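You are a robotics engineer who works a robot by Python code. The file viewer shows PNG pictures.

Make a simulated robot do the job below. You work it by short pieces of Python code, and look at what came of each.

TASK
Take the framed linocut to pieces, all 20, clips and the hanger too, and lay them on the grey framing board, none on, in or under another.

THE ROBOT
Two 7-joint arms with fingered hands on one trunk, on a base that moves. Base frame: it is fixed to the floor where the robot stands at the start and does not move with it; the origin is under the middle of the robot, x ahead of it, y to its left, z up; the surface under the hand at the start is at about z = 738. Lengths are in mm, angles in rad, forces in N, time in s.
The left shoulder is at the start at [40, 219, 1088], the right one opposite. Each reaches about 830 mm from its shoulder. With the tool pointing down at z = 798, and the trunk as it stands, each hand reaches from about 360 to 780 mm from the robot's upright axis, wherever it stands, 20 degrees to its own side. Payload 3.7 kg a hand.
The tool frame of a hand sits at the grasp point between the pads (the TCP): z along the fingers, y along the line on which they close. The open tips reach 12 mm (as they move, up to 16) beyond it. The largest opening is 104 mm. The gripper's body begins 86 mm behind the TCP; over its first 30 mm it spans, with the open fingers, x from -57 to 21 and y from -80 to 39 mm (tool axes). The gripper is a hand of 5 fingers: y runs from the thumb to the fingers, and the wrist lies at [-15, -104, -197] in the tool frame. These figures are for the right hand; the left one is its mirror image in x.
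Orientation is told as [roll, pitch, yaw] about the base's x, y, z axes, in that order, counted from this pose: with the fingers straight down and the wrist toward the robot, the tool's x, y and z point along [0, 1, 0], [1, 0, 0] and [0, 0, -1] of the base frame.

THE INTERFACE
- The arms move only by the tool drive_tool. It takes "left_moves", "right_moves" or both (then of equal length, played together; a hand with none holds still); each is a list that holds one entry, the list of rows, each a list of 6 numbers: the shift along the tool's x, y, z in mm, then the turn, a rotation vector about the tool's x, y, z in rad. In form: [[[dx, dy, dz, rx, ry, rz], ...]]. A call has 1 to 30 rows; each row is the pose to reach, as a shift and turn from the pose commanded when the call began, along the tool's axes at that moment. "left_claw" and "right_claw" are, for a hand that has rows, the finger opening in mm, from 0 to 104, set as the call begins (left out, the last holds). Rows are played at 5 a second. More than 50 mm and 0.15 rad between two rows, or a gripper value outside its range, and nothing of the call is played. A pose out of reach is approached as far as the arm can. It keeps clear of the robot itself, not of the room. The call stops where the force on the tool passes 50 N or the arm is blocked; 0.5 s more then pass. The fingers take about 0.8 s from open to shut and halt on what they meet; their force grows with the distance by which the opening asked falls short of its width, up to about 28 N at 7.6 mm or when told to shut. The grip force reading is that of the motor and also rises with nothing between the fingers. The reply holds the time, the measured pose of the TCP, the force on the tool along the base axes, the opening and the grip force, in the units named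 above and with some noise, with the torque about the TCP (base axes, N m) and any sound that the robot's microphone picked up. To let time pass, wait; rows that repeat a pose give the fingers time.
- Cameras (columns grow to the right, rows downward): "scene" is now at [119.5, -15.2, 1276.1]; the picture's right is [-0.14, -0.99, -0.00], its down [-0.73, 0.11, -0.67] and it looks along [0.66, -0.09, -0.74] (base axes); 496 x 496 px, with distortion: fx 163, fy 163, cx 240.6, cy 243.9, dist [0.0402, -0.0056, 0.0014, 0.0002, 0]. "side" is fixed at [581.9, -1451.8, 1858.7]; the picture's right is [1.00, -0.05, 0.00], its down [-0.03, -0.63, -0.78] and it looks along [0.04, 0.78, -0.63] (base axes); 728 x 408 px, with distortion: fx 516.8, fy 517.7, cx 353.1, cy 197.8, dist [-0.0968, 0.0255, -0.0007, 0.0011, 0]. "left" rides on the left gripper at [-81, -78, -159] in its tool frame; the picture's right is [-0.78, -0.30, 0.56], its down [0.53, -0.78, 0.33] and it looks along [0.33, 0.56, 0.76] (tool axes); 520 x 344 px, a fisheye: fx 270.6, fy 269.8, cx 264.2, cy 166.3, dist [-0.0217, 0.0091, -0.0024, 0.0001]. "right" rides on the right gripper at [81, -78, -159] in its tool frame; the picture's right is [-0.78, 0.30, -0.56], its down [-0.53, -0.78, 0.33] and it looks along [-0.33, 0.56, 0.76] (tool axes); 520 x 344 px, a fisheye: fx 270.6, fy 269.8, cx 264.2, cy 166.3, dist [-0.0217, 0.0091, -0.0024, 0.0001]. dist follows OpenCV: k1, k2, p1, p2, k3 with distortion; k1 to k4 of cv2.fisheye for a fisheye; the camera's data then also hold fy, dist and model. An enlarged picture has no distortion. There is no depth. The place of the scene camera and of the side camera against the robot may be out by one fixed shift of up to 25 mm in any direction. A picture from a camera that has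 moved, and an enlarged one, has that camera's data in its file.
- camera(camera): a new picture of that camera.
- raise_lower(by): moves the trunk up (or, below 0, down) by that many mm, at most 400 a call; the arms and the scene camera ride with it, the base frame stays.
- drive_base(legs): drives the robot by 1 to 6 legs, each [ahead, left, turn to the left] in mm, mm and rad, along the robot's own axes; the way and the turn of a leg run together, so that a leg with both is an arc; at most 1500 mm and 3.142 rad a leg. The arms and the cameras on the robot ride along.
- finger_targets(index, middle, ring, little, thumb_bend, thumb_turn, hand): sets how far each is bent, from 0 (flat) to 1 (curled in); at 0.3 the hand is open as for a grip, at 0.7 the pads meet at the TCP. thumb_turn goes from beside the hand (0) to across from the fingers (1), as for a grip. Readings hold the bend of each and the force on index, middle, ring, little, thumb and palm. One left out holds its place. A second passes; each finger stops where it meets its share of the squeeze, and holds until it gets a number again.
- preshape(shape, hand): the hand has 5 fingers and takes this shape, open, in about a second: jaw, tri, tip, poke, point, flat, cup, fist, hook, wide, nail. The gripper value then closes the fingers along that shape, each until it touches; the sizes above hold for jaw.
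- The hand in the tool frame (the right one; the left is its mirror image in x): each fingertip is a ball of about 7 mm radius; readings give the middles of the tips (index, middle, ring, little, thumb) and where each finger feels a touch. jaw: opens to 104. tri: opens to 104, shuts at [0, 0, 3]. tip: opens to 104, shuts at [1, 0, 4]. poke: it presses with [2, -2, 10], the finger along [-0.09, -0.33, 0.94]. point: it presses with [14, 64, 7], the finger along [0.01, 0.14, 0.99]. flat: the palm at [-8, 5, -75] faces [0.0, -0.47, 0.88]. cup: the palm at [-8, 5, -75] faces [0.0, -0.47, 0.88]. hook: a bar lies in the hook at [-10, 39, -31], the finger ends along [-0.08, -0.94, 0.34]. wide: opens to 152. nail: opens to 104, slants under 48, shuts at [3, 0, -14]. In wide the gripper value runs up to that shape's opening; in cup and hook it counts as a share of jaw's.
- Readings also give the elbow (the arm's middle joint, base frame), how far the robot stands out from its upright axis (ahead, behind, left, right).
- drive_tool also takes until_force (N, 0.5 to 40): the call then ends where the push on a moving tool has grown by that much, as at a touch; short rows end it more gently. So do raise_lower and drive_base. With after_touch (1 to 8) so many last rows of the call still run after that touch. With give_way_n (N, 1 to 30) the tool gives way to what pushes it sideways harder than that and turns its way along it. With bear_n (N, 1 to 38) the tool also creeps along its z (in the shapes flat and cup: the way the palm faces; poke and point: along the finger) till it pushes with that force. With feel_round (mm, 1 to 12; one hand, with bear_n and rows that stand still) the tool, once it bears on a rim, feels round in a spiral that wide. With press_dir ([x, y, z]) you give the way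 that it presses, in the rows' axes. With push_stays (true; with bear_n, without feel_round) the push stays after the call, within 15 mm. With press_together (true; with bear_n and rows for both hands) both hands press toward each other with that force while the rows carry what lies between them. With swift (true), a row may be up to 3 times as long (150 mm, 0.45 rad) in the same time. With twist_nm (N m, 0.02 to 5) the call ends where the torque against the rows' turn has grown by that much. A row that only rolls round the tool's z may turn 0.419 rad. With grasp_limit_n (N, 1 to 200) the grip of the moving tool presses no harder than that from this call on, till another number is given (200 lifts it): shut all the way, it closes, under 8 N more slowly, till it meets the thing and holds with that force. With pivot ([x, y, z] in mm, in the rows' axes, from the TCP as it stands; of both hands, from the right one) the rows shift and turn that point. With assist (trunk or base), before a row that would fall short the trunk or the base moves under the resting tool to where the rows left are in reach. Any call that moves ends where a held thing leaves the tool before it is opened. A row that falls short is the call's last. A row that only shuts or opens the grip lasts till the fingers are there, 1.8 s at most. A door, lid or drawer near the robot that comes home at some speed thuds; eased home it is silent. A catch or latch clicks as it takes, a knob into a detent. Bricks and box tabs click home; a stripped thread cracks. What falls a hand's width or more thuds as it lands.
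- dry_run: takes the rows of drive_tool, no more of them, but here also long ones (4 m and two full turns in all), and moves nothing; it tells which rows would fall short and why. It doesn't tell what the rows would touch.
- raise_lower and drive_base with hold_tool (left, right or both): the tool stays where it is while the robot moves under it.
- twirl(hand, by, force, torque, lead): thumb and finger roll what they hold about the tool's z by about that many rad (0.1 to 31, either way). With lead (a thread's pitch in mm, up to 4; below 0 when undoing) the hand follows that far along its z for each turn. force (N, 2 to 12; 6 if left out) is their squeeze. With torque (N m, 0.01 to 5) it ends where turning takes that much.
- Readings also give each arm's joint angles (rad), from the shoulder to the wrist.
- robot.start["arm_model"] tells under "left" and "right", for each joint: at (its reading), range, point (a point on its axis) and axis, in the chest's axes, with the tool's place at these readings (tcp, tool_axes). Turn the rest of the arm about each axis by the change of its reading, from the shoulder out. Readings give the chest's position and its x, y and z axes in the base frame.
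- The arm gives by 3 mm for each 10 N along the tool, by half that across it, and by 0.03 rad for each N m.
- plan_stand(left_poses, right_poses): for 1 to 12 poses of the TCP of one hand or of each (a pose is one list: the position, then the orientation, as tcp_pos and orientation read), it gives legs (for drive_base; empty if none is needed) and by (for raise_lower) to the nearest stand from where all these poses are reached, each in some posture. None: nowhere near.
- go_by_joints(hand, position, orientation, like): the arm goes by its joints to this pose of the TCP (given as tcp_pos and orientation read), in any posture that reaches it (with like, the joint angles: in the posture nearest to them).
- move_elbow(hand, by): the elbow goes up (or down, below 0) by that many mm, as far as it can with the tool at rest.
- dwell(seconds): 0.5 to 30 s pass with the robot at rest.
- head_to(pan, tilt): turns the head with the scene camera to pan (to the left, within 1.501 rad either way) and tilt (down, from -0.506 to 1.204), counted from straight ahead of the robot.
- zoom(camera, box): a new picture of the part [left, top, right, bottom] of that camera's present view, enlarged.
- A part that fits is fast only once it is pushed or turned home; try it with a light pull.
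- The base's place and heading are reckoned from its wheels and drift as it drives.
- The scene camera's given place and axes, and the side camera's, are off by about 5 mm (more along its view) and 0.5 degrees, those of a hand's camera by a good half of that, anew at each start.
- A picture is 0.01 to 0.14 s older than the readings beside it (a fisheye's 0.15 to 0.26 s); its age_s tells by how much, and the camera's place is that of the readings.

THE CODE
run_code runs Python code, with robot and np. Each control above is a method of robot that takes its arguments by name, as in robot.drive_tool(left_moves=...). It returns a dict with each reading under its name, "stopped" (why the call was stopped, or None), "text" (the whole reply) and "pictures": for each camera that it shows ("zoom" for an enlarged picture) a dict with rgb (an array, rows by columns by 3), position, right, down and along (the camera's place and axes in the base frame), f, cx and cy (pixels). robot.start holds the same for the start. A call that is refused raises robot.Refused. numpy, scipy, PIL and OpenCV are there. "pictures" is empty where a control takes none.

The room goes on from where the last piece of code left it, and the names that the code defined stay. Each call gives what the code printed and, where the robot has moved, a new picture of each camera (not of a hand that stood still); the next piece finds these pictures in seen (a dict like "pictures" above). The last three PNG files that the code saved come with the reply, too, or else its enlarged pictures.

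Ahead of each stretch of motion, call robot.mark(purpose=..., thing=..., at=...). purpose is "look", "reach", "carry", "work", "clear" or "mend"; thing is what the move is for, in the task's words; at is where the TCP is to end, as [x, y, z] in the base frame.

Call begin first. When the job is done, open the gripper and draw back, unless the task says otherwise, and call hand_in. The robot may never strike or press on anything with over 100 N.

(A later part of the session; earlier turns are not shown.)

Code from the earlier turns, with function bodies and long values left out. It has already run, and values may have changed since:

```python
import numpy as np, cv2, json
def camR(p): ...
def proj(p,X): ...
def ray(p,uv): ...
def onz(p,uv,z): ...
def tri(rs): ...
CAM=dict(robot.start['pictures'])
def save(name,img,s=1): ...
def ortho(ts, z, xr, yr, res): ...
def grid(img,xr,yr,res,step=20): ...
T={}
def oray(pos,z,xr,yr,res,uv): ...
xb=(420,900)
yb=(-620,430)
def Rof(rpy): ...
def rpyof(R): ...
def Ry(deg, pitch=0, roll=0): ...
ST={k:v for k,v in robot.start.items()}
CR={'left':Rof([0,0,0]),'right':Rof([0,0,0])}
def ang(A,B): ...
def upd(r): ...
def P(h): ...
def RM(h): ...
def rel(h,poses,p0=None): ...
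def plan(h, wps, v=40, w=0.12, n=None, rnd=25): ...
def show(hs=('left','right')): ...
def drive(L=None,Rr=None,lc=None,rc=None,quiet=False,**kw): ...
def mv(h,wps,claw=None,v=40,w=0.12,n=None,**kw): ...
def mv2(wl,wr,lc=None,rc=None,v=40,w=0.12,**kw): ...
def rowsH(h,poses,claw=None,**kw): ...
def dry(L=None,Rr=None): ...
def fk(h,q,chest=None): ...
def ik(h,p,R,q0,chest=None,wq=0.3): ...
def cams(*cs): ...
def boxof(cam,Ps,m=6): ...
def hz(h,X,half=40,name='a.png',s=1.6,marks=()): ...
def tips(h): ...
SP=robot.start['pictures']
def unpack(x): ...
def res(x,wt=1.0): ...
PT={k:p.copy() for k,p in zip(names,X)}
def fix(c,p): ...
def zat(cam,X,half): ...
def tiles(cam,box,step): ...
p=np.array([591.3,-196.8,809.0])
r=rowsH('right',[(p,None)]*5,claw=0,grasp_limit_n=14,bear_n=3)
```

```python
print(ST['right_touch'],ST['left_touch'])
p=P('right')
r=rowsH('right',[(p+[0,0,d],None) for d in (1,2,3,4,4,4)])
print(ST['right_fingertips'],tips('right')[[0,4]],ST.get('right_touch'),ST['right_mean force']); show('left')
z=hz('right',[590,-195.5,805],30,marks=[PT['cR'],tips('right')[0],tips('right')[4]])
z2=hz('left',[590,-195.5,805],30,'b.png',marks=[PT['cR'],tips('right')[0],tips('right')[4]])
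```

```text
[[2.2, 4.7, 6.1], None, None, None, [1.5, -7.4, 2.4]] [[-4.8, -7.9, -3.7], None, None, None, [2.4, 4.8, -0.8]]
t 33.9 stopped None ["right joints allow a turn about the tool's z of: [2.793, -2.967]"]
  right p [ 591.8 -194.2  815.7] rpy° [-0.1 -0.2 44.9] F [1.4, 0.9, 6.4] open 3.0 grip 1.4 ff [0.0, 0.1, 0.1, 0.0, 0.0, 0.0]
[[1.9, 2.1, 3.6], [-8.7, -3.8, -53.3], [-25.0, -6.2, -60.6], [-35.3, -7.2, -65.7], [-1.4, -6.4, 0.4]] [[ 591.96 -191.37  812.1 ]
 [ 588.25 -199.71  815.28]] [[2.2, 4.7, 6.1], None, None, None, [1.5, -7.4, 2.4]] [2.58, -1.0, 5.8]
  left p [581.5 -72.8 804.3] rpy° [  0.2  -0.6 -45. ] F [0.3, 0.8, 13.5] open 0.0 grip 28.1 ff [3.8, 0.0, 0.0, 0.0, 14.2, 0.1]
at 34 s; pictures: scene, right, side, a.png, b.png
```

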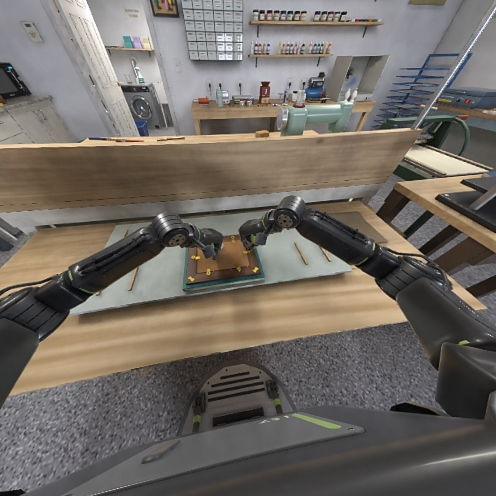

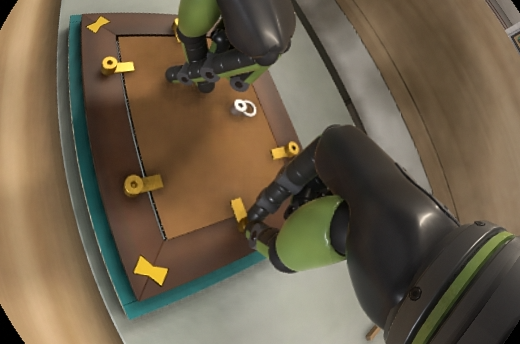

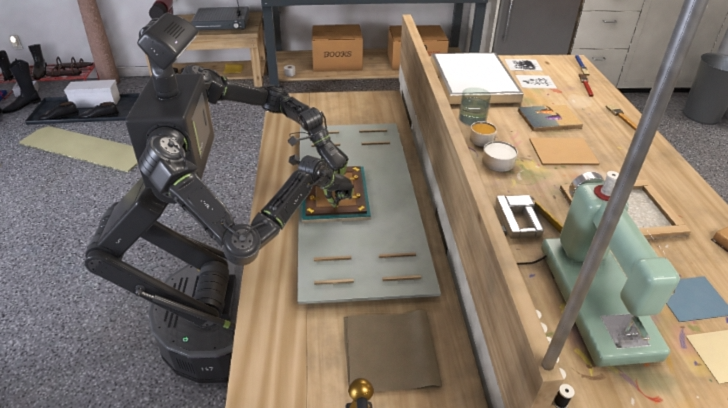

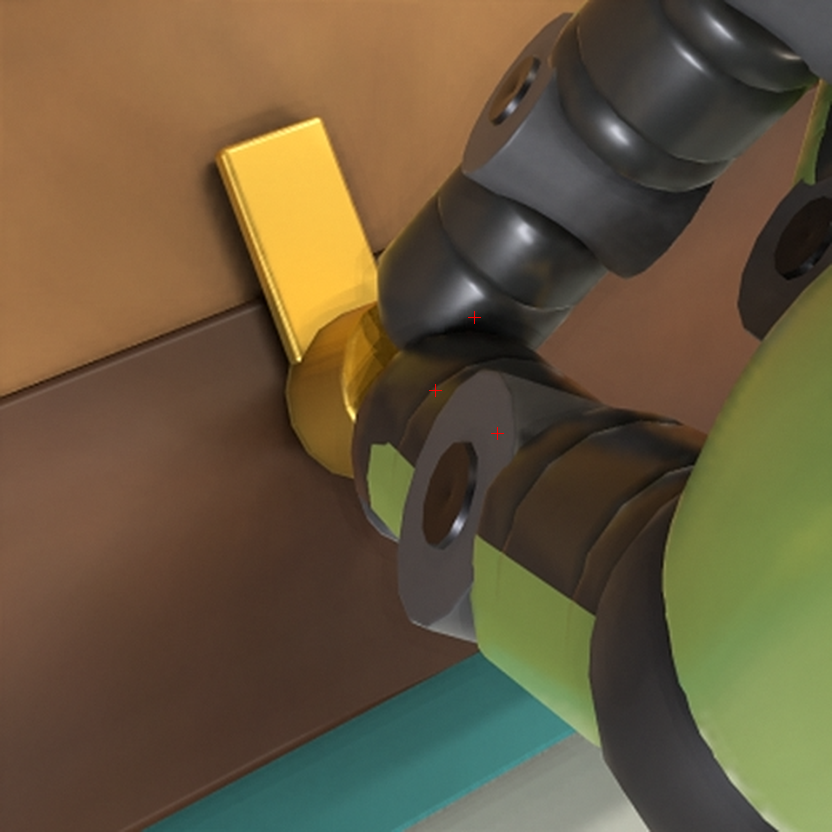

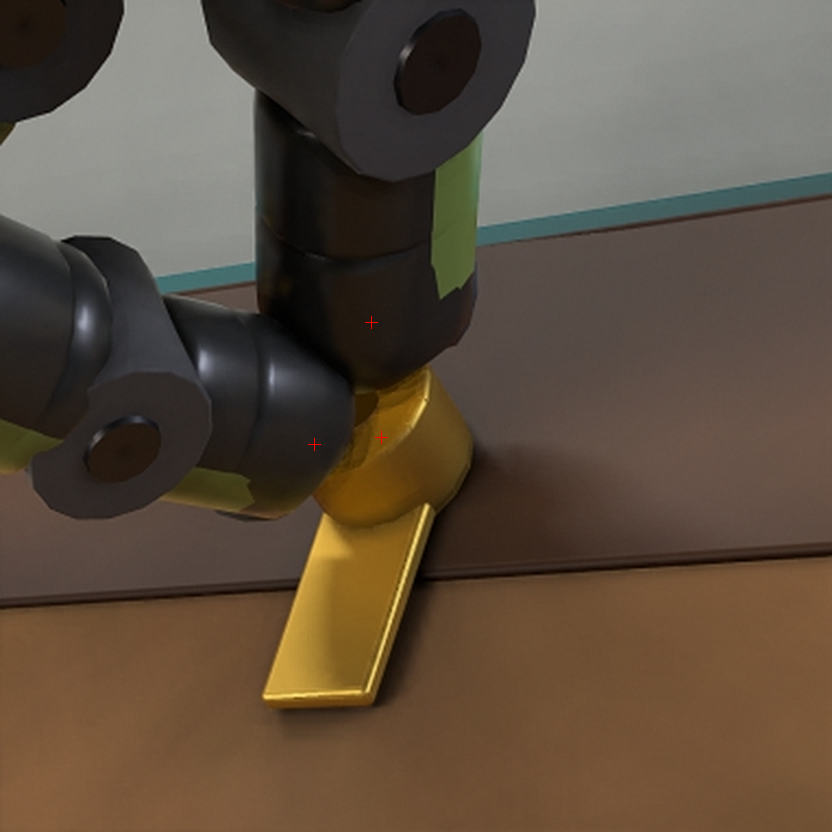

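```python
def upd(r):
    for k in [k for k in ST if k.endswith('_touch') or k.endswith('mean force') or k.endswith('still pressing with')]:
        if 'clock' in r: ST.pop(k)
    for k,v in r.items():
        if k!='pictures': ST[k]=v
    for k,v in r.get('pictures',{}).items():
        if k!='zoom': CAM[k]=v
    for h in CR:
        Rm=Rof(ST[h+'_orientation'])
        if ang(Rm,CR[h])>0.05: CR[h]=Rm
    return r
robot.mark(purpose='mend',thing='right clip',at=[590.5,-196,820])
r=rowsH('right',[([591,-195,819],None),([590.5,-196,821],None)],claw=24,quiet=True)
r=upd(robot.preshape(shape='nail',hand='right')); print(r['right_fingertips'],r['right_opening'])
r=rowsH('right',[([590.5,-196,z_],None) for z_ in (820,818,816,814,812,810)],claw=24)
print(ST['right_fingertips'],tips('right')[[0,4]]); show('left')
z=hz('right',[590,-195.5,808],35,marks=[PT['cR'],tips('right')[0],tips('right')[4]])
z2=hz('left',[590,-195.5,808],35,'b.png',marks=[PT['cR'],tips('right')[0],tips('right')[4]])
```

```text
[[0.5, 55.9, 3.3], [-9.3, -3.6, -46.8], [-24.8, -7.1, -54.9], [-36.4, -7.9, -62.1], [0.0, -58.7, 2.3]] 100.6
t 37.4 stopped None ["right joints allow a turn about the tool's z of: [2.793, -2.967]"]
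  right p [ 591.2 -195.6  810.7] rpy° [-0.2  0.1 44.9] F [-0.3, 0.0, -0.6] open 24.8 grip 0.0 ff [0.1, 0.1, 0.0, 0.0, 0.0, 0.0]
[[2.2, 17.9, -13.6], [-8.7, -4.6, -48.3], [-25.1, -6.4, -57.0], [-36.4, -7.9, -62.1], [2.6, -20.7, -15.0]] [[ 602.3  -181.36  824.28]
 [ 574.69 -208.33  825.71]]
  left p [580.4 -73.8 805.4] rpy° [  0.2  -0.6 -45.1] F [1.4, -1.3, 12.0] open 0.0 grip 27.6 ff [5.7, 0.1, 0.0, 0.1, 14.1, 0.0]
at 37 s; pictures: scene, right, side, a.png, b.png
```

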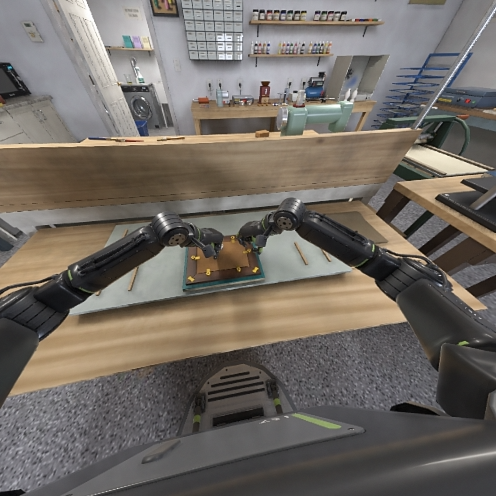

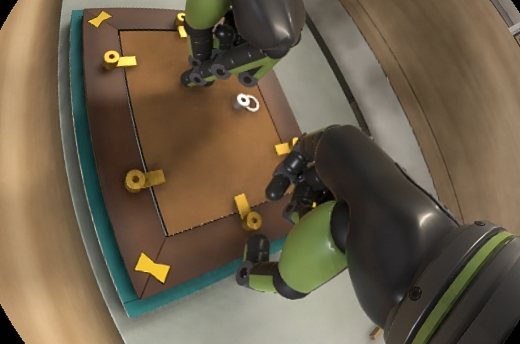

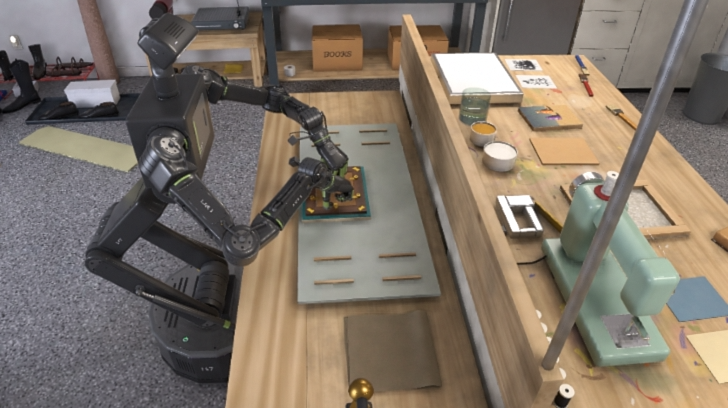

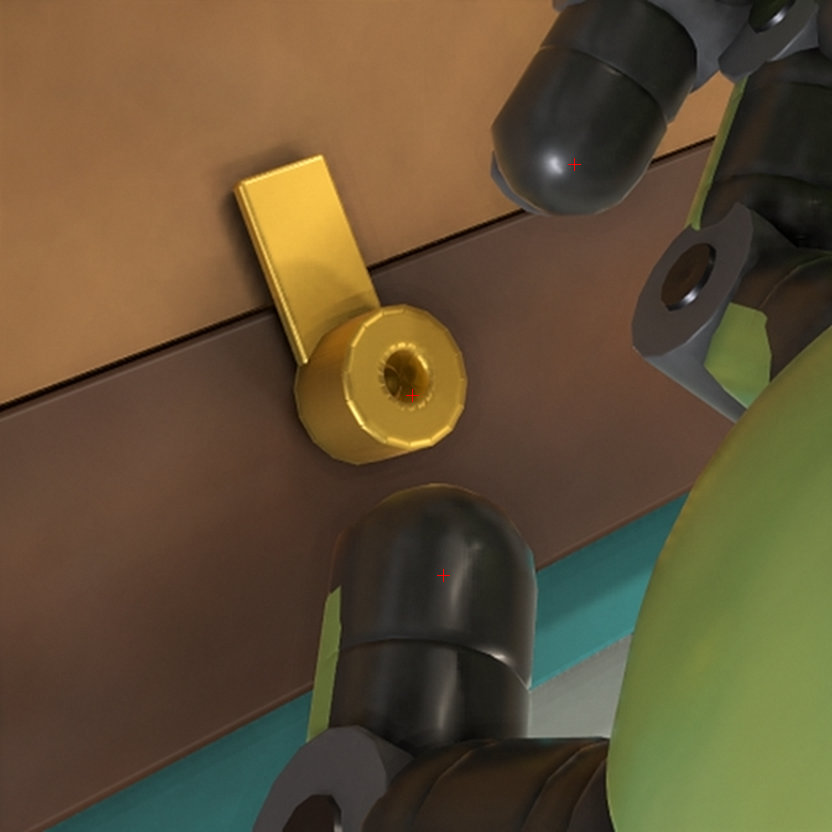

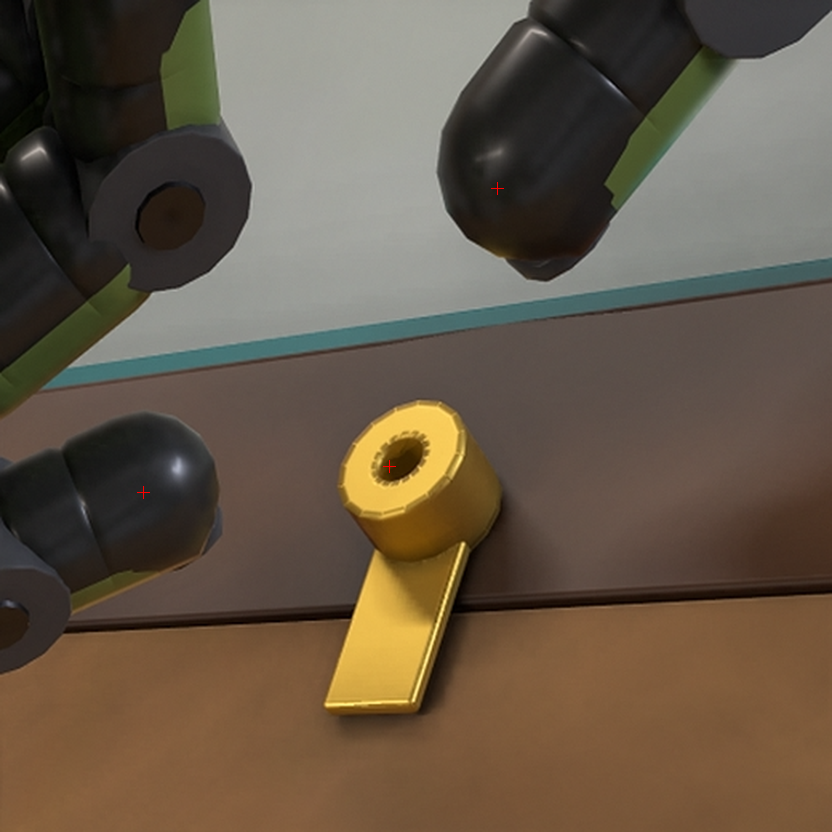

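```python
robot.mark(purpose='reach',thing='right clip',at=[592.7,-196.5,792])
r=rowsH('right',[([592.7,-196.5,z_],None) for z_ in (804,799,796,794,792,790,788,786)],until_force=3)
print(ST['right_fingertips'],tips('right')[[0,4]],ST.get('right_touch'))
z=hz('left',[590,-195.5,803],30,'c.png',marks=[PT['cR'],tips('right')[0],tips('right')[4]])
robot.mark(purpose='work',thing='pull the right clip off its pin',at=[592.7,-196.5,805])
r=rowsH('right',[(P('right'),None)]*5,claw=0,grasp_limit_n=7,bear_n=5)
print(ST['right_fingertips'],tips('right')[[0,4]],ST.get('right_touch')); show('left')
z=hz('right',[590,-195.5,803],30,marks=[PT['cR'],tips('right')[0],tips('right')[4]])
z2=hz('left',[590,-195.5,803],30,'b.png',marks=[PT['cR'],tips('right')[0],tips('right')[4]])
```

```text
t 39.5 stopped stopped in row 7 (right hand): the force on the tool changed by as much as was asked; the commanded pose now lies on the row's line, as far along as the tool got ["right joints allow a turn about the tool's z of: [1.396, -2.967]", "stopped in row 7 (right hand): the force on the tool changed by as much as was asked; the commanded pose now lies on the row's line, as far along as the tool got"]
  right p [ 591.8 -196.3  791.1] rpy° [-0.1  0.1 44.9] F [-0.9, -0.5, 1.7] open 24.1 grip 0.1 ff [0.0, 0.0, 0.0, 0.1, 1.5, 0.0]
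[[3.1, 18.8, -13.6], [-9.2, -3.8, -47.1], [-25.0, -7.8, -55.0], [-36.4, -7.9, -62.1], [2.2, -20.0, -14.7]] [[ 602.92 -180.81  804.68]
 [ 576.08 -208.84  805.82]] [None, None, None, None, [2.3, -19.8, -7.0]]
t 42.0 stopped None ["right joints allow a turn about the tool's z of: [1.396, -2.967]"]
  right p [ 593.5 -197.1  789.4] rpy° [-0.1 -0.3 44.8] F [1.6, -0.4, 4.3] open 12.1 grip 7.2 ff [8.9, 0.0, 0.0, 0.0, 8.1, 0.0]
[[3.1, 12.9, -14.6], [-8.5, -2.4, -59.1], [-25.6, -5.0, -64.4], [-37.6, -6.1, -69.9], [3.1, -13.3, -16.1]] [[ 600.4  -185.84  804.06]
 [ 581.8  -204.31  805.43]] [[7.0, 8.8, -8.4], None, None, None, [4.1, -9.0, -14.1]]
  left p [581.5 -72.3 806.1] rpy° [  0.2  -0.6 -45.1] F [0.8, -0.7, 12.3] open 0.0 grip 27.9 ff [5.3, 0.1, 0.1, 0.0, 14.9, 0.0]
at 42 s; pictures: scene, right, side, c.png, a.png, b.png
```

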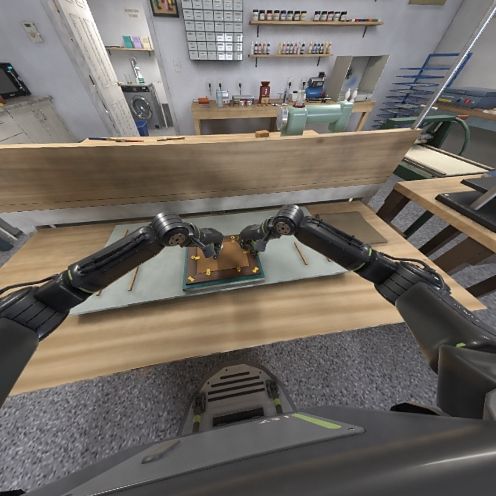

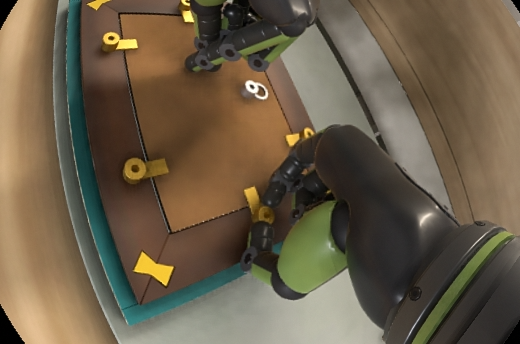

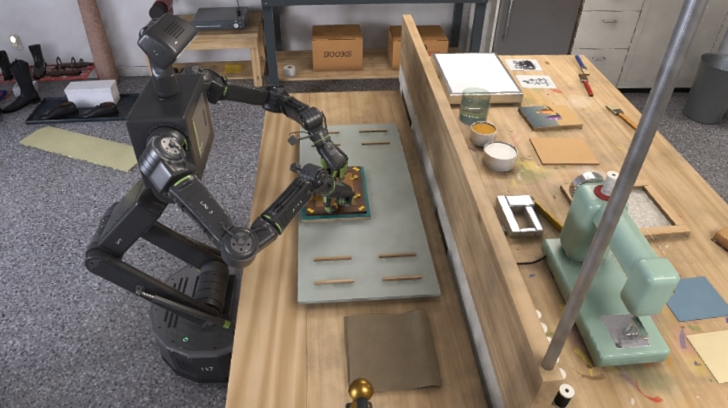

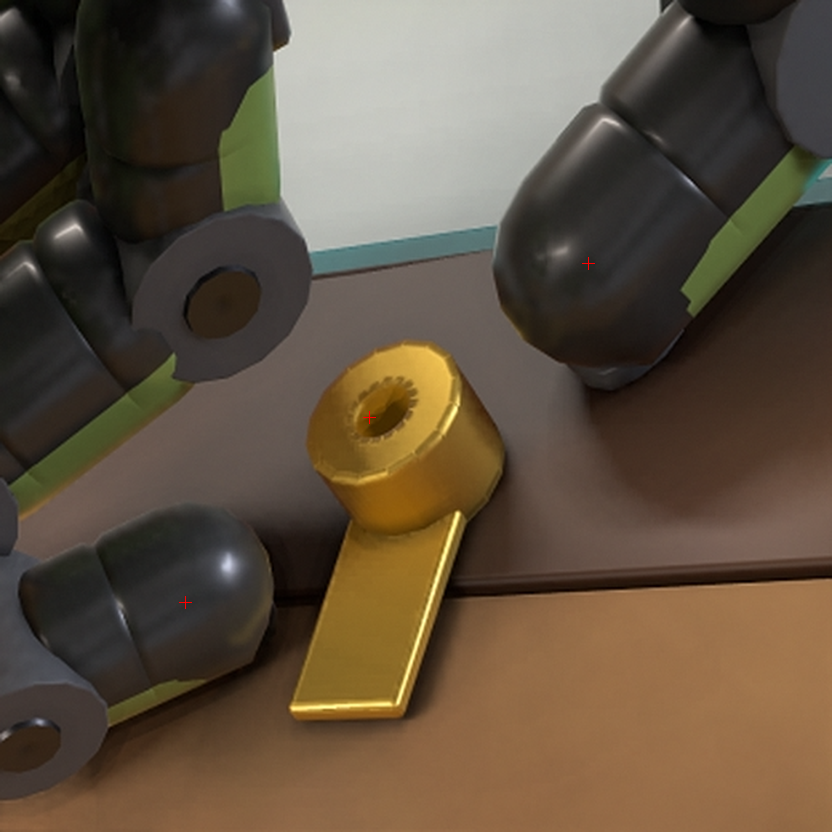

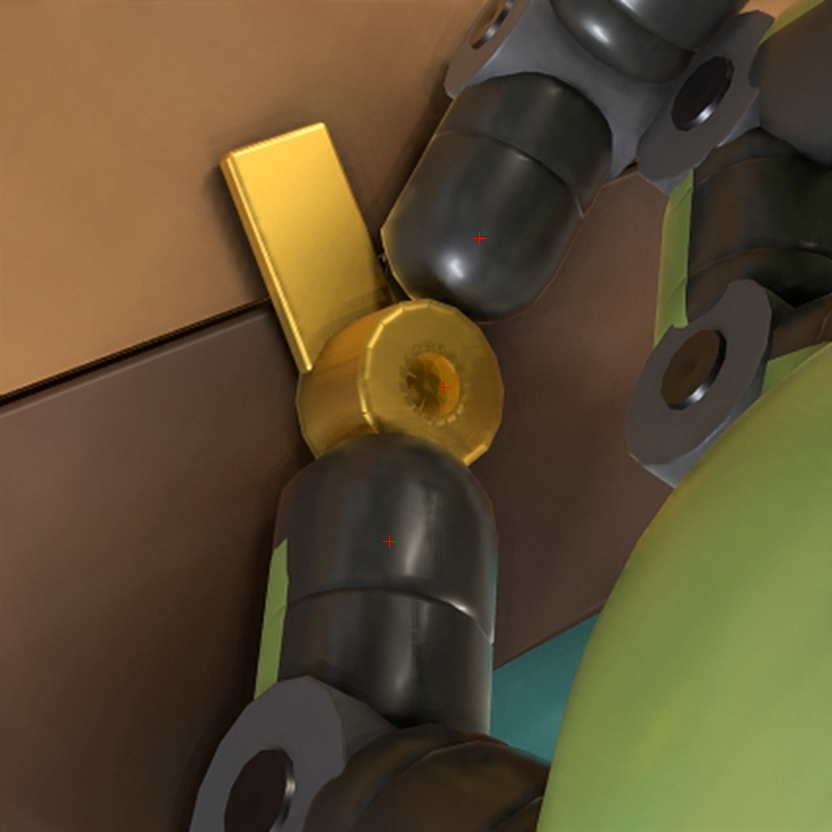

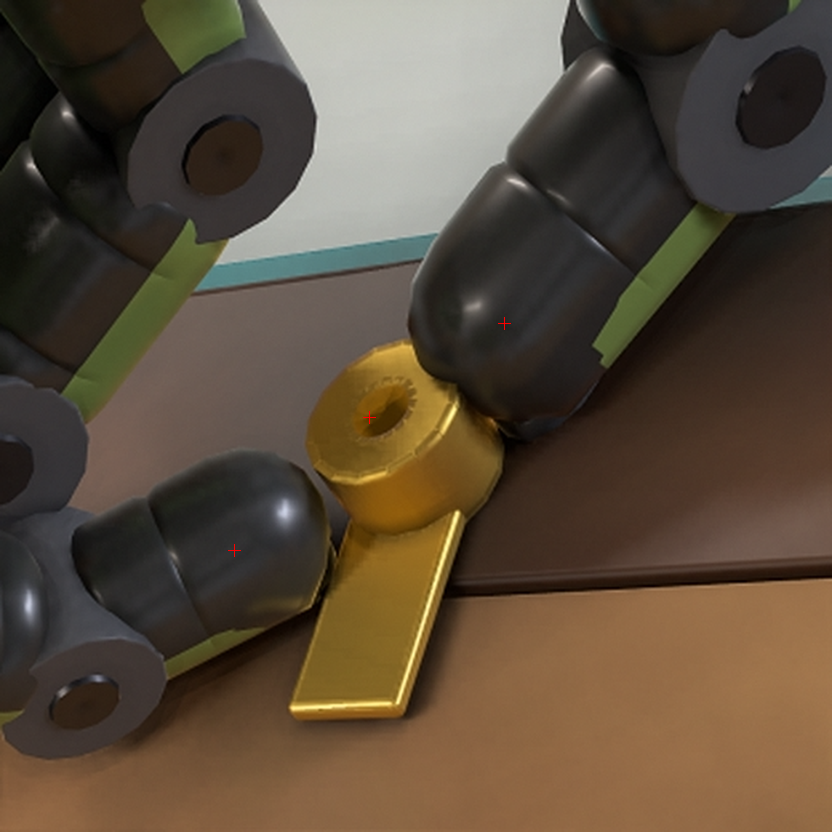

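```python
p=P('right')
r=rowsH('right',[(p+[0,0,d],None) for d in (1,2,3,4,4,4)],grasp_limit_n=10)
print(ST['right_fingertips'],tips('right')[[0,4]],ST.get('right_touch'),ST.get('right_mean force')); show('left')
z=hz('right',[590,-195.5,805],30,marks=[PT['cR'],tips('right')[0],tips('right')[4]])
z2=hz('left',[590,-195.5,805],30,'b.png',marks=[PT['cR'],tips('right')[0],tips('right')[4]])
```

```text
t 43.7 stopped None ["right joints allow a turn about the tool's z of: [1.396, -2.967]", 'heard: pop']
  right p [ 593.5 -196.1  792.1] rpy° [ 0.   0.  44.9] F [1.1, -0.8, 0.4] open 6.9 grip 4.3 ff [6.2, 0.0, 0.0, 0.0, 6.2, 0.0]
[[4.2, 10.3, -13.6], [-8.5, -2.4, -59.1], [-25.2, -4.1, -65.8], [-36.8, -5.3, -71.4], [1.3, -12.2, -15.1]] [[ 597.84 -185.86  805.7 ]
 [ 583.94 -203.78  807.2 ]] [[3.7, 4.6, -13.0], None, None, None, [2.2, -7.3, -15.5]] [1.43, -1.09, 0.49]
  left p [581.5 -72.4 806.1] rpy° [  0.2  -0.6 -45.1] F [-0.3, -0.5, 11.8] open 0.0 grip 28.3 ff [5.0, 0.0, 0.1, 0.1, 15.5, 0.0]
at 44 s; pictures: scene, right, side, a.png, b.png
```

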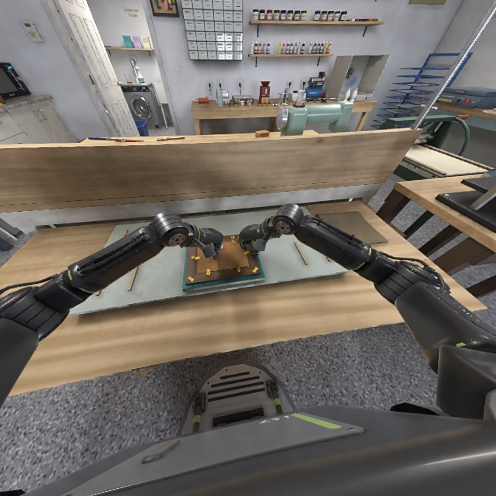

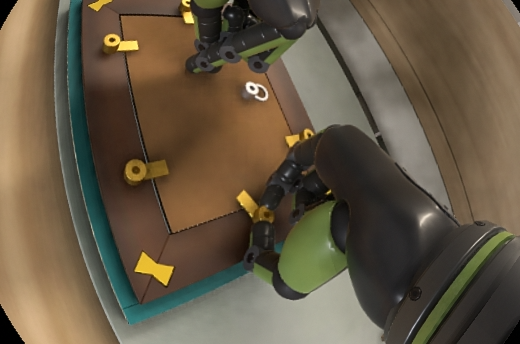

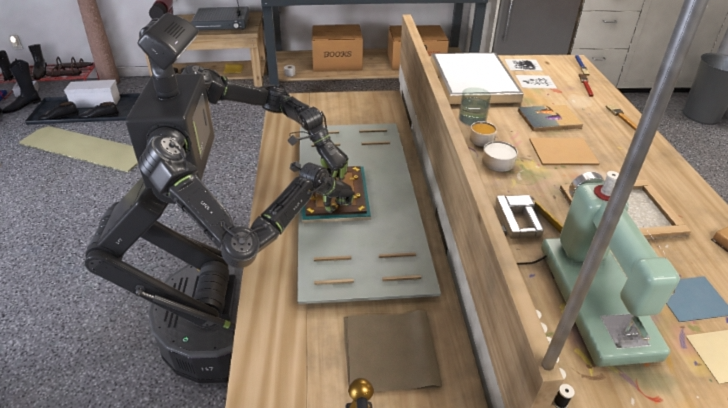

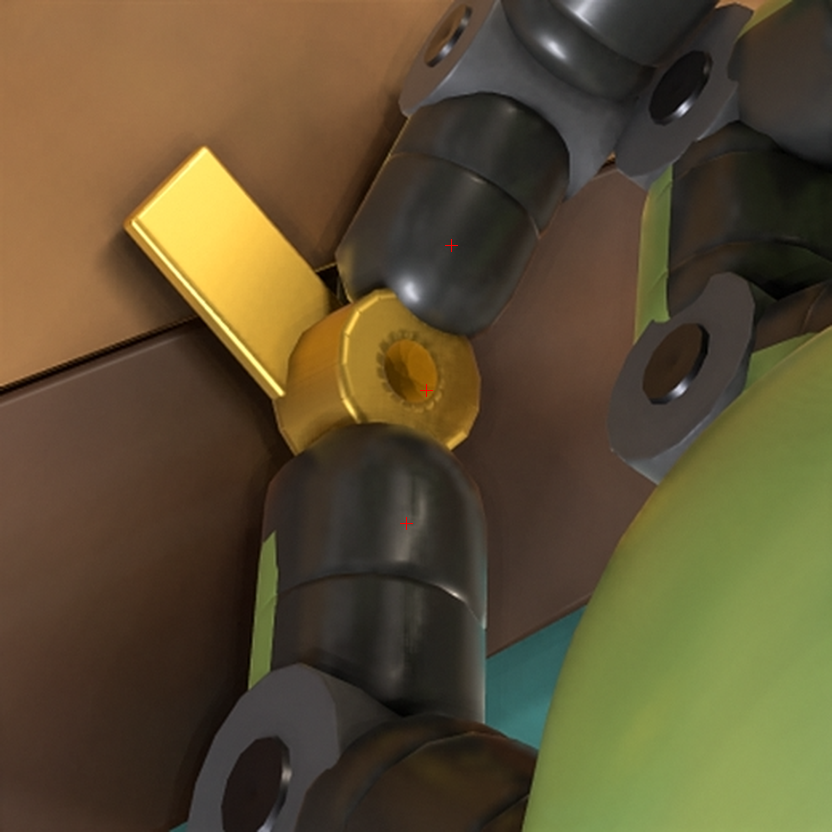

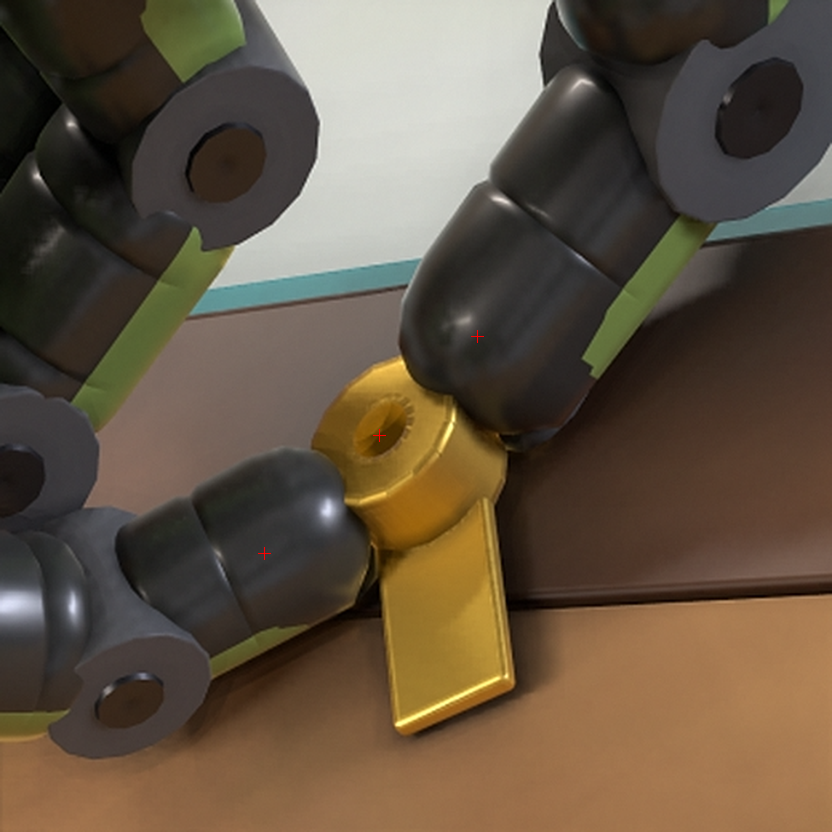

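```python
p=P('right')
r=rowsH('right',[(p+[0,0,d],None) for d in (2,5,9,14)])
print(ST['right_fingertips'],tips('right')[[0,4]],ST.get('right_touch'),ST.get('right_mean force')); show('left')
z=hz('right',[590,-195.5,812],35,marks=[PT['cR'],tips('right')[0],tips('right')[4]])
z2=hz('left',[590,-195.5,812],35,'b.png',marks=[PT['cR'],tips('right')[0],tips('right')[4]])
```

```text
t 45.1 stopped None ["right joints allow a turn about the tool's z of: [1.396, -2.967]"]
  right p [ 592.7 -196.5  804.7] rpy° [-0.1  0.  44.9] F [0.6, 0.8, -0.7] open 7.2 grip 4.7 ff [4.2, 0.1, 0.0, 0.0, 4.4, 0.0]
[[4.2, 10.3, -13.6], [-9.6, -3.1, -57.2], [-24.9, -4.9, -64.2], [-36.2, -6.2, -69.5], [3.3, -12.9, -15.2]] [[ 597.02 -186.24  818.29]
 [ 581.21 -203.24  819.89]] [[3.5, 4.4, -12.6], None, None, None, [2.5, -7.1, -13.6]] None
  left p [581.5 -72.3 806.1] rpy° [  0.2  -0.6 -45.1] F [0.4, -1.6, 13.1] open 0.0 grip 28.1 ff [5.3, 0.1, 0.1, 0.1, 15.2, 0.0]
at 45 s; pictures: scene, right, side, a.png, b.png
```

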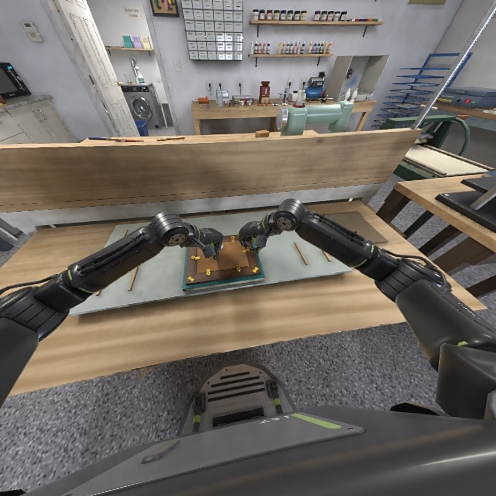

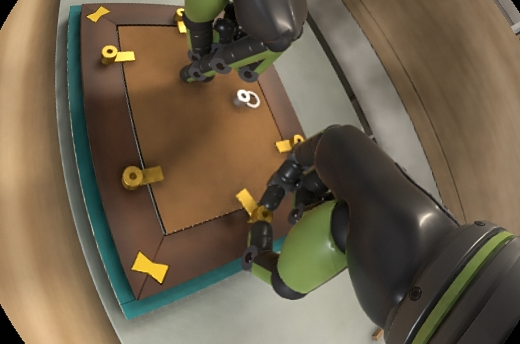

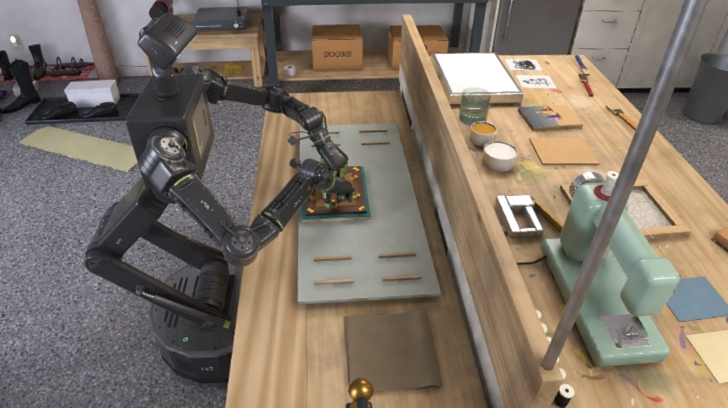

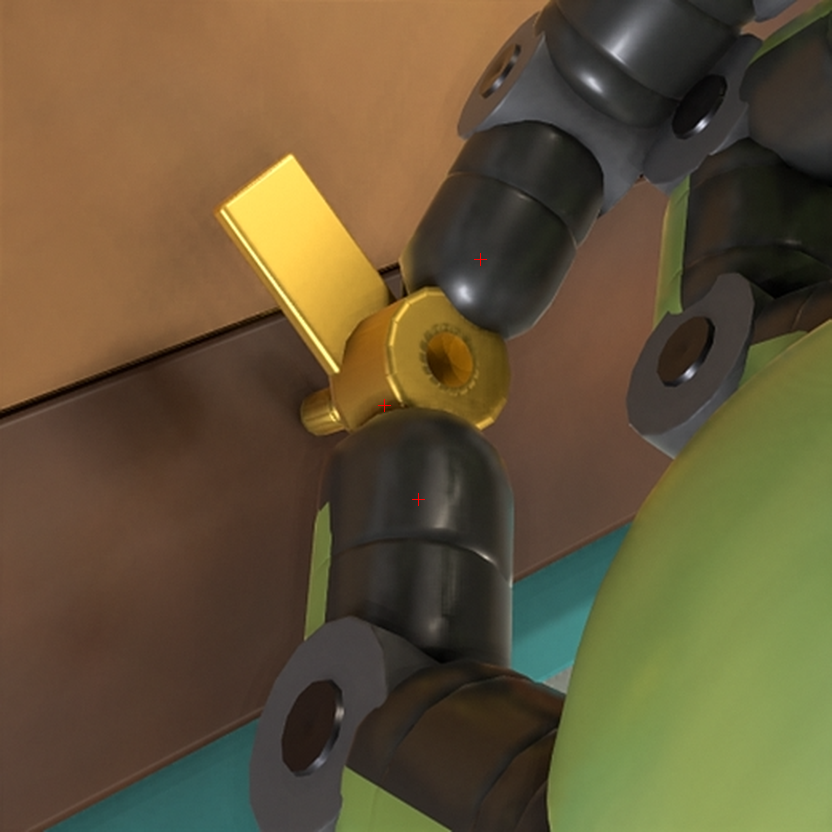

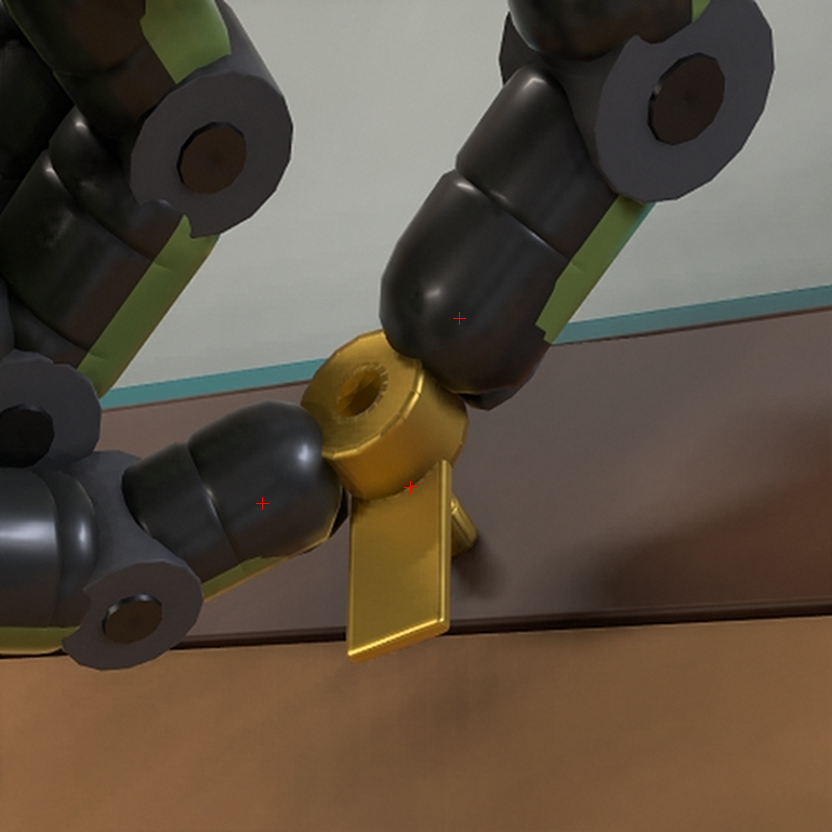

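```python
# back panel: intersect the plane of its top edge in the side view with a scene ray
sp=SP['scene']; sd=SP['side']
o,d1=ray(sd,(407,15)); _,d2=ray(sd,(548,372)); n=np.cross(d1,d2)
for uv in ((250,129),(180,133),(330,127)):
    o2,d=ray(fix('scene',sp),uv); print('panel top',o2+d*((o-[0,0,10]-o2)@n)/(d@n))
TB0=[fix('scene',t) for t in T['sceneB']]
cams()
TBs=tiles('scene',[60,200,360,320],100)
save('a.png',grid(ortho(TB0,773,xb,yb,.8),xb,yb,.8,50))
save('b.png',grid(ortho(TBs,773,xb,yb,.8),xb,yb,.8,50))
print(dry(Rr=[([700,-280,815],Ry(20)),([800,-310,790],Ry(15)),([800,-310,766],Ry(15))]))
```

```text
panel top [ 930.2  -167.46 1075.92]
panel top [ 930.55  118.64 1069.49]
panel top [ 937.54 -526.79 1067.28]
every row is in reach
right fingertips at the last pose, as now bent (base frame): [[808.0, -304.0, 780.0], [799.0, -320.0, 823.0], [801.0, -336.0, 831.0], [803.0, -347.0, 836.0], [786.0, -311.0, 781.0]]
at 45 s; pictures: scene, side, a.png, b.png
```

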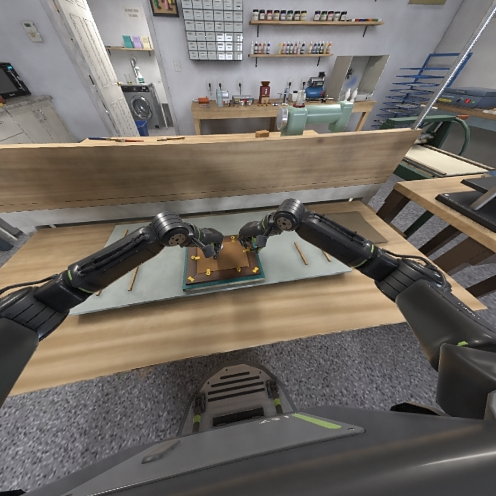

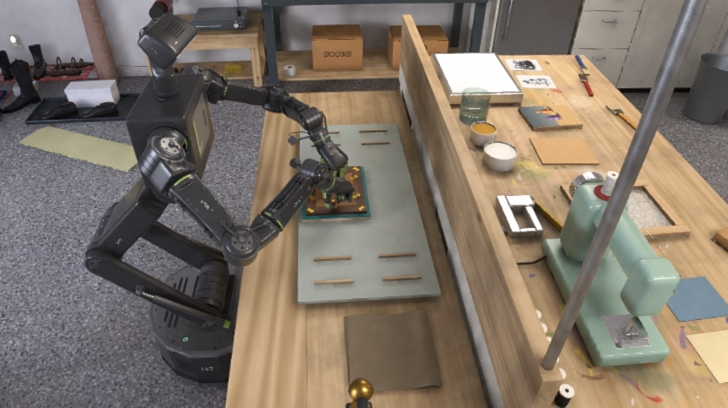

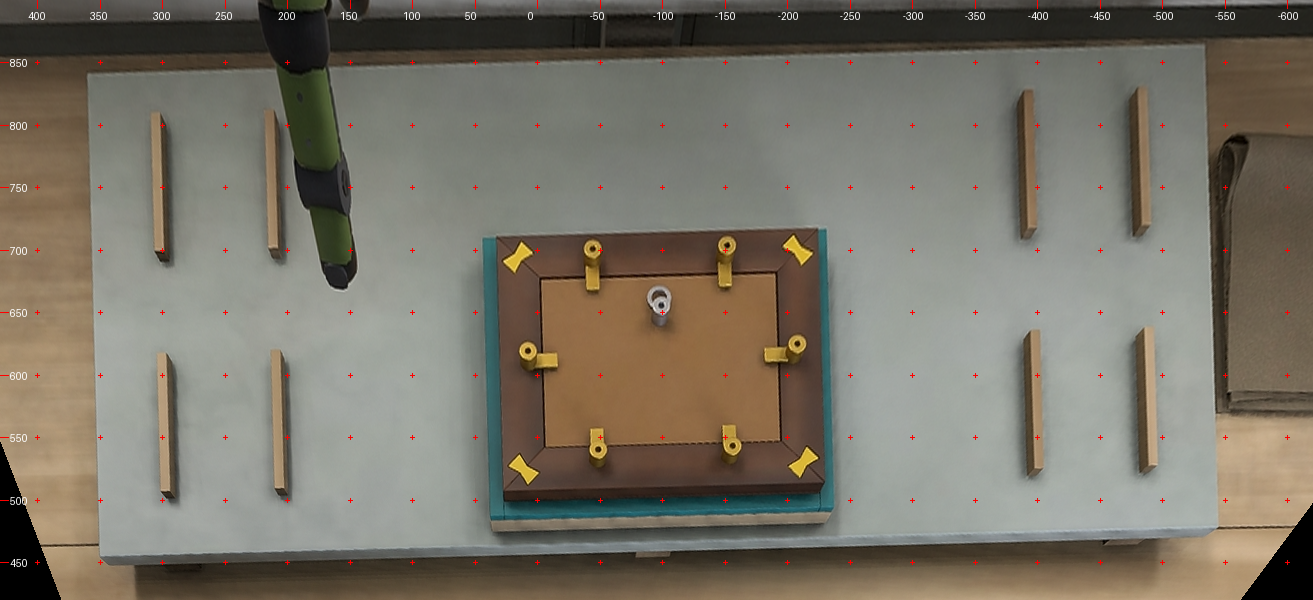

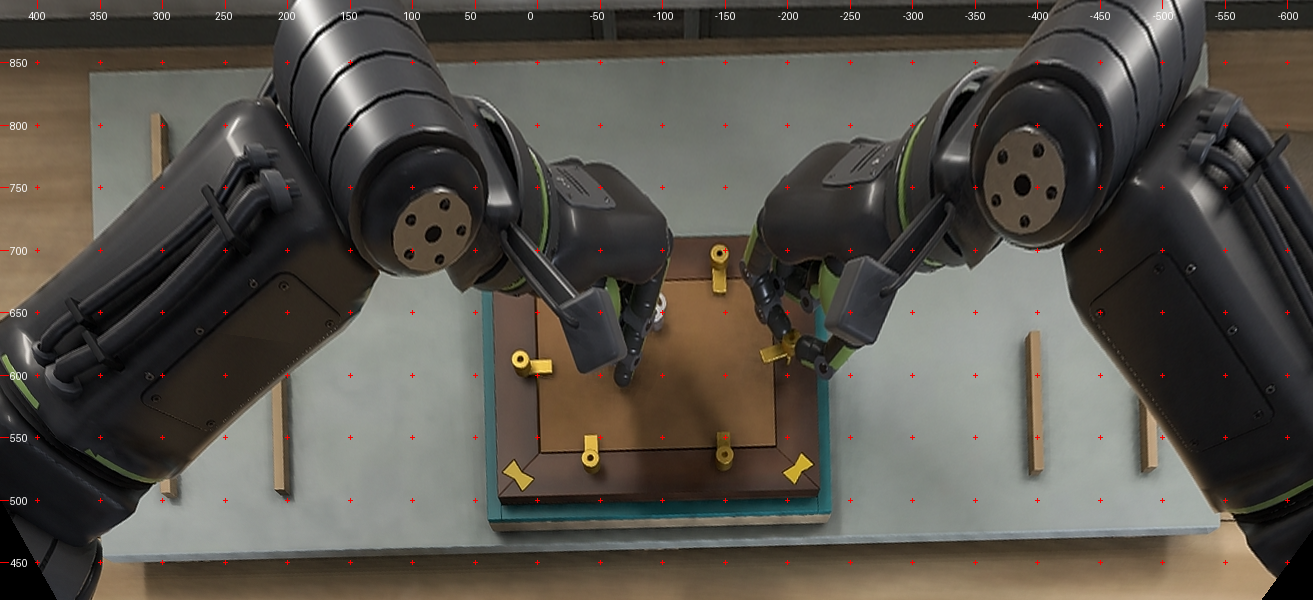

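```python
def down(h,xy,z0,z1,f=2,step=2.0,R=None,**kw):
    zs=[];z_=P(h)[2]
    while z_-z0>0.1: z_=max(z0,z_-5); zs.append(z_)
    while z_-z1>0.1: z_=max(z1,z_-step); zs.append(z_)
    return rowsH(h,[([xy[0],xy[1],z_],R) for z_ in zs],until_force=f,**kw)
robot.mark(purpose='carry',thing='right clip',at=[800,-310,766])
r=mv('right',[([605,-205,815],None),([770,-295,805],Ry(22)),([800,-310,780],Ry(20))],v=35,quiet=True); show('right')
r=down('right',(800,-310),772,760,f=1.5)
print(ST['right_fingertips'],tips('right')[[0,4]],ST.get('right_touch'))
z=hz('right',[798,-308,778],35)
```

```text
right p [ 800.6 -312.   781.3] rpy° [-0.1  0.2 20. ] F [-0.5, 0.9, 0.1] open 7.1 grip 3.9 ff [5.2, 0.1, 0.0, 0.0, 5.1, 0.1]
t 49.4 stopped stopped in row 7 (right hand): the force on the tool changed by as much as was asked; the commanded pose now lies on the row's line, as far along as the tool got ["right joints allow a turn about the tool's z of: [1.222, -0.175]", "stopped in row 7 (right hand): the force on the tool changed by as much as was asked; the commanded pose now lies on the row's line, as far along as the tool got"]
  right p [ 799.8 -309.2  764.5] rpy° [-0.1  0.2 20. ] F [-0.2, -0.2, 0.6] open 7.1 grip 4.1 ff [5.6, 0.1, 0.0, 0.0, 4.5, 0.0]
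[[3.8, 9.5, -13.8], [-9.2, -2.6, -57.1], [-24.6, -4.6, -64.4], [-37.5, -5.3, -68.7], [3.3, -12.9, -15.2]] [[ 807.46 -302.35  778.27]
 [ 786.59 -310.48  779.74]] [[3.6, 5.5, -12.8], None, None, None, [2.1, -6.6, -15.2]]
at 49 s; pictures: scene, right, side, a.png
```

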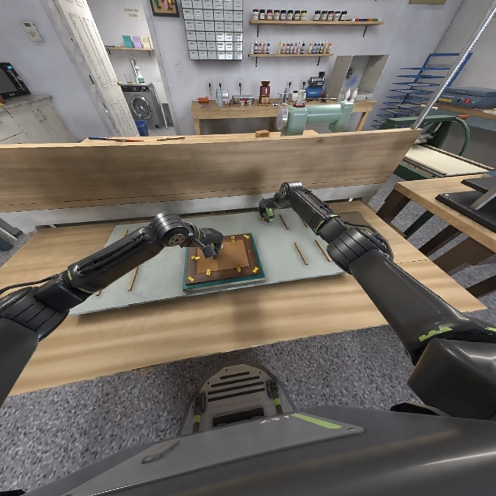

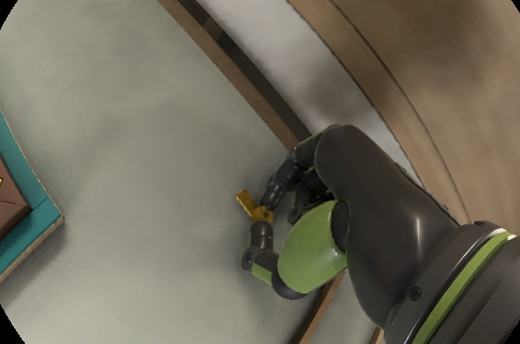

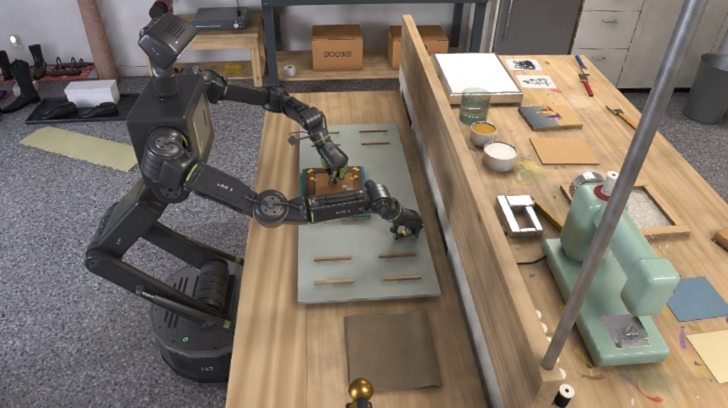

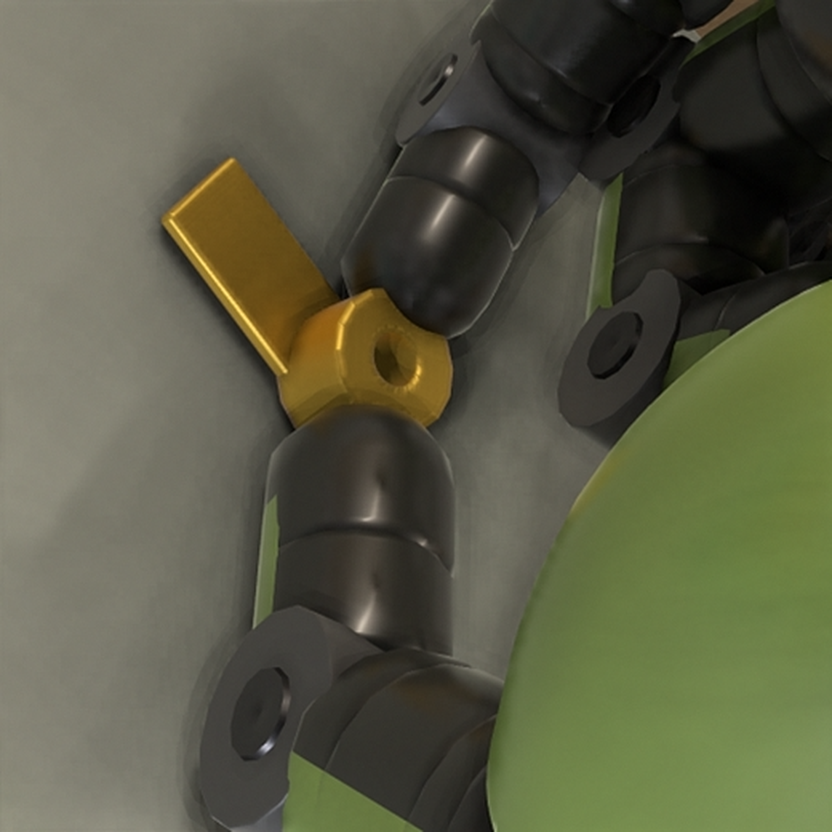

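```python
def nailtcp(h,X,R,z):
    off=R@np.array([2.9 if h=='right' else -2.9,-1.0,0]); return np.array([X[0]-off[0],X[1]-off[1],z])
robot.mark(purpose='clear',thing='right clip',at=[800,-310,800])
p=P('right')
r=rowsH('right',[(p,None),(p,None),(p+[0,0,4],None),(p+[0,0,16],None),(p+[-6,3,36],None)],claw=24)
for nm in ('cFR','cNR'):
  for yaw in (70,85):
    for Lp in ([581,-72,806],[570,-35,806]):
        R=Ry(yaw); t=nailtcp('right',PT[nm],R,790)
        print(nm,yaw,Lp,dry(L=[(Lp,CR['left'])]*2,Rr=[(t+[0,0,30],R),(t,R)]).split('\n')[0])
z=hz('right',[798,-308,778],45)
```

```text
t 51.5 stopped None ["right joints allow a turn about the tool's z of: [1.396, -0.349]"]
  right p [ 793.4 -305.4  801.1] rpy° [-0.3  0.2 19.9] F [-0.3, -0.2, -0.1] open 23.9 grip 0.1 ff [0.1, 0.0, 0.0, 0.0, 0.0, 0.1]
cFR 70 [581, -72, 806] every row is in reach
cFR 70 [570, -35, 806] every row is in reach
cFR 85 [581, -72, 806] every row is in reach
cFR 85 [570, -35, 806] every row is in reach
cNR 70 [581, -72, 806] every row is in reach
cNR 70 [570, -35, 806] every row is in reach
cNR 85 [581, -72, 806] every row is in reach
cNR 85 [570, -35, 806] every row is in reach
at 51 s; pictures: scene, right, side, a.png
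```

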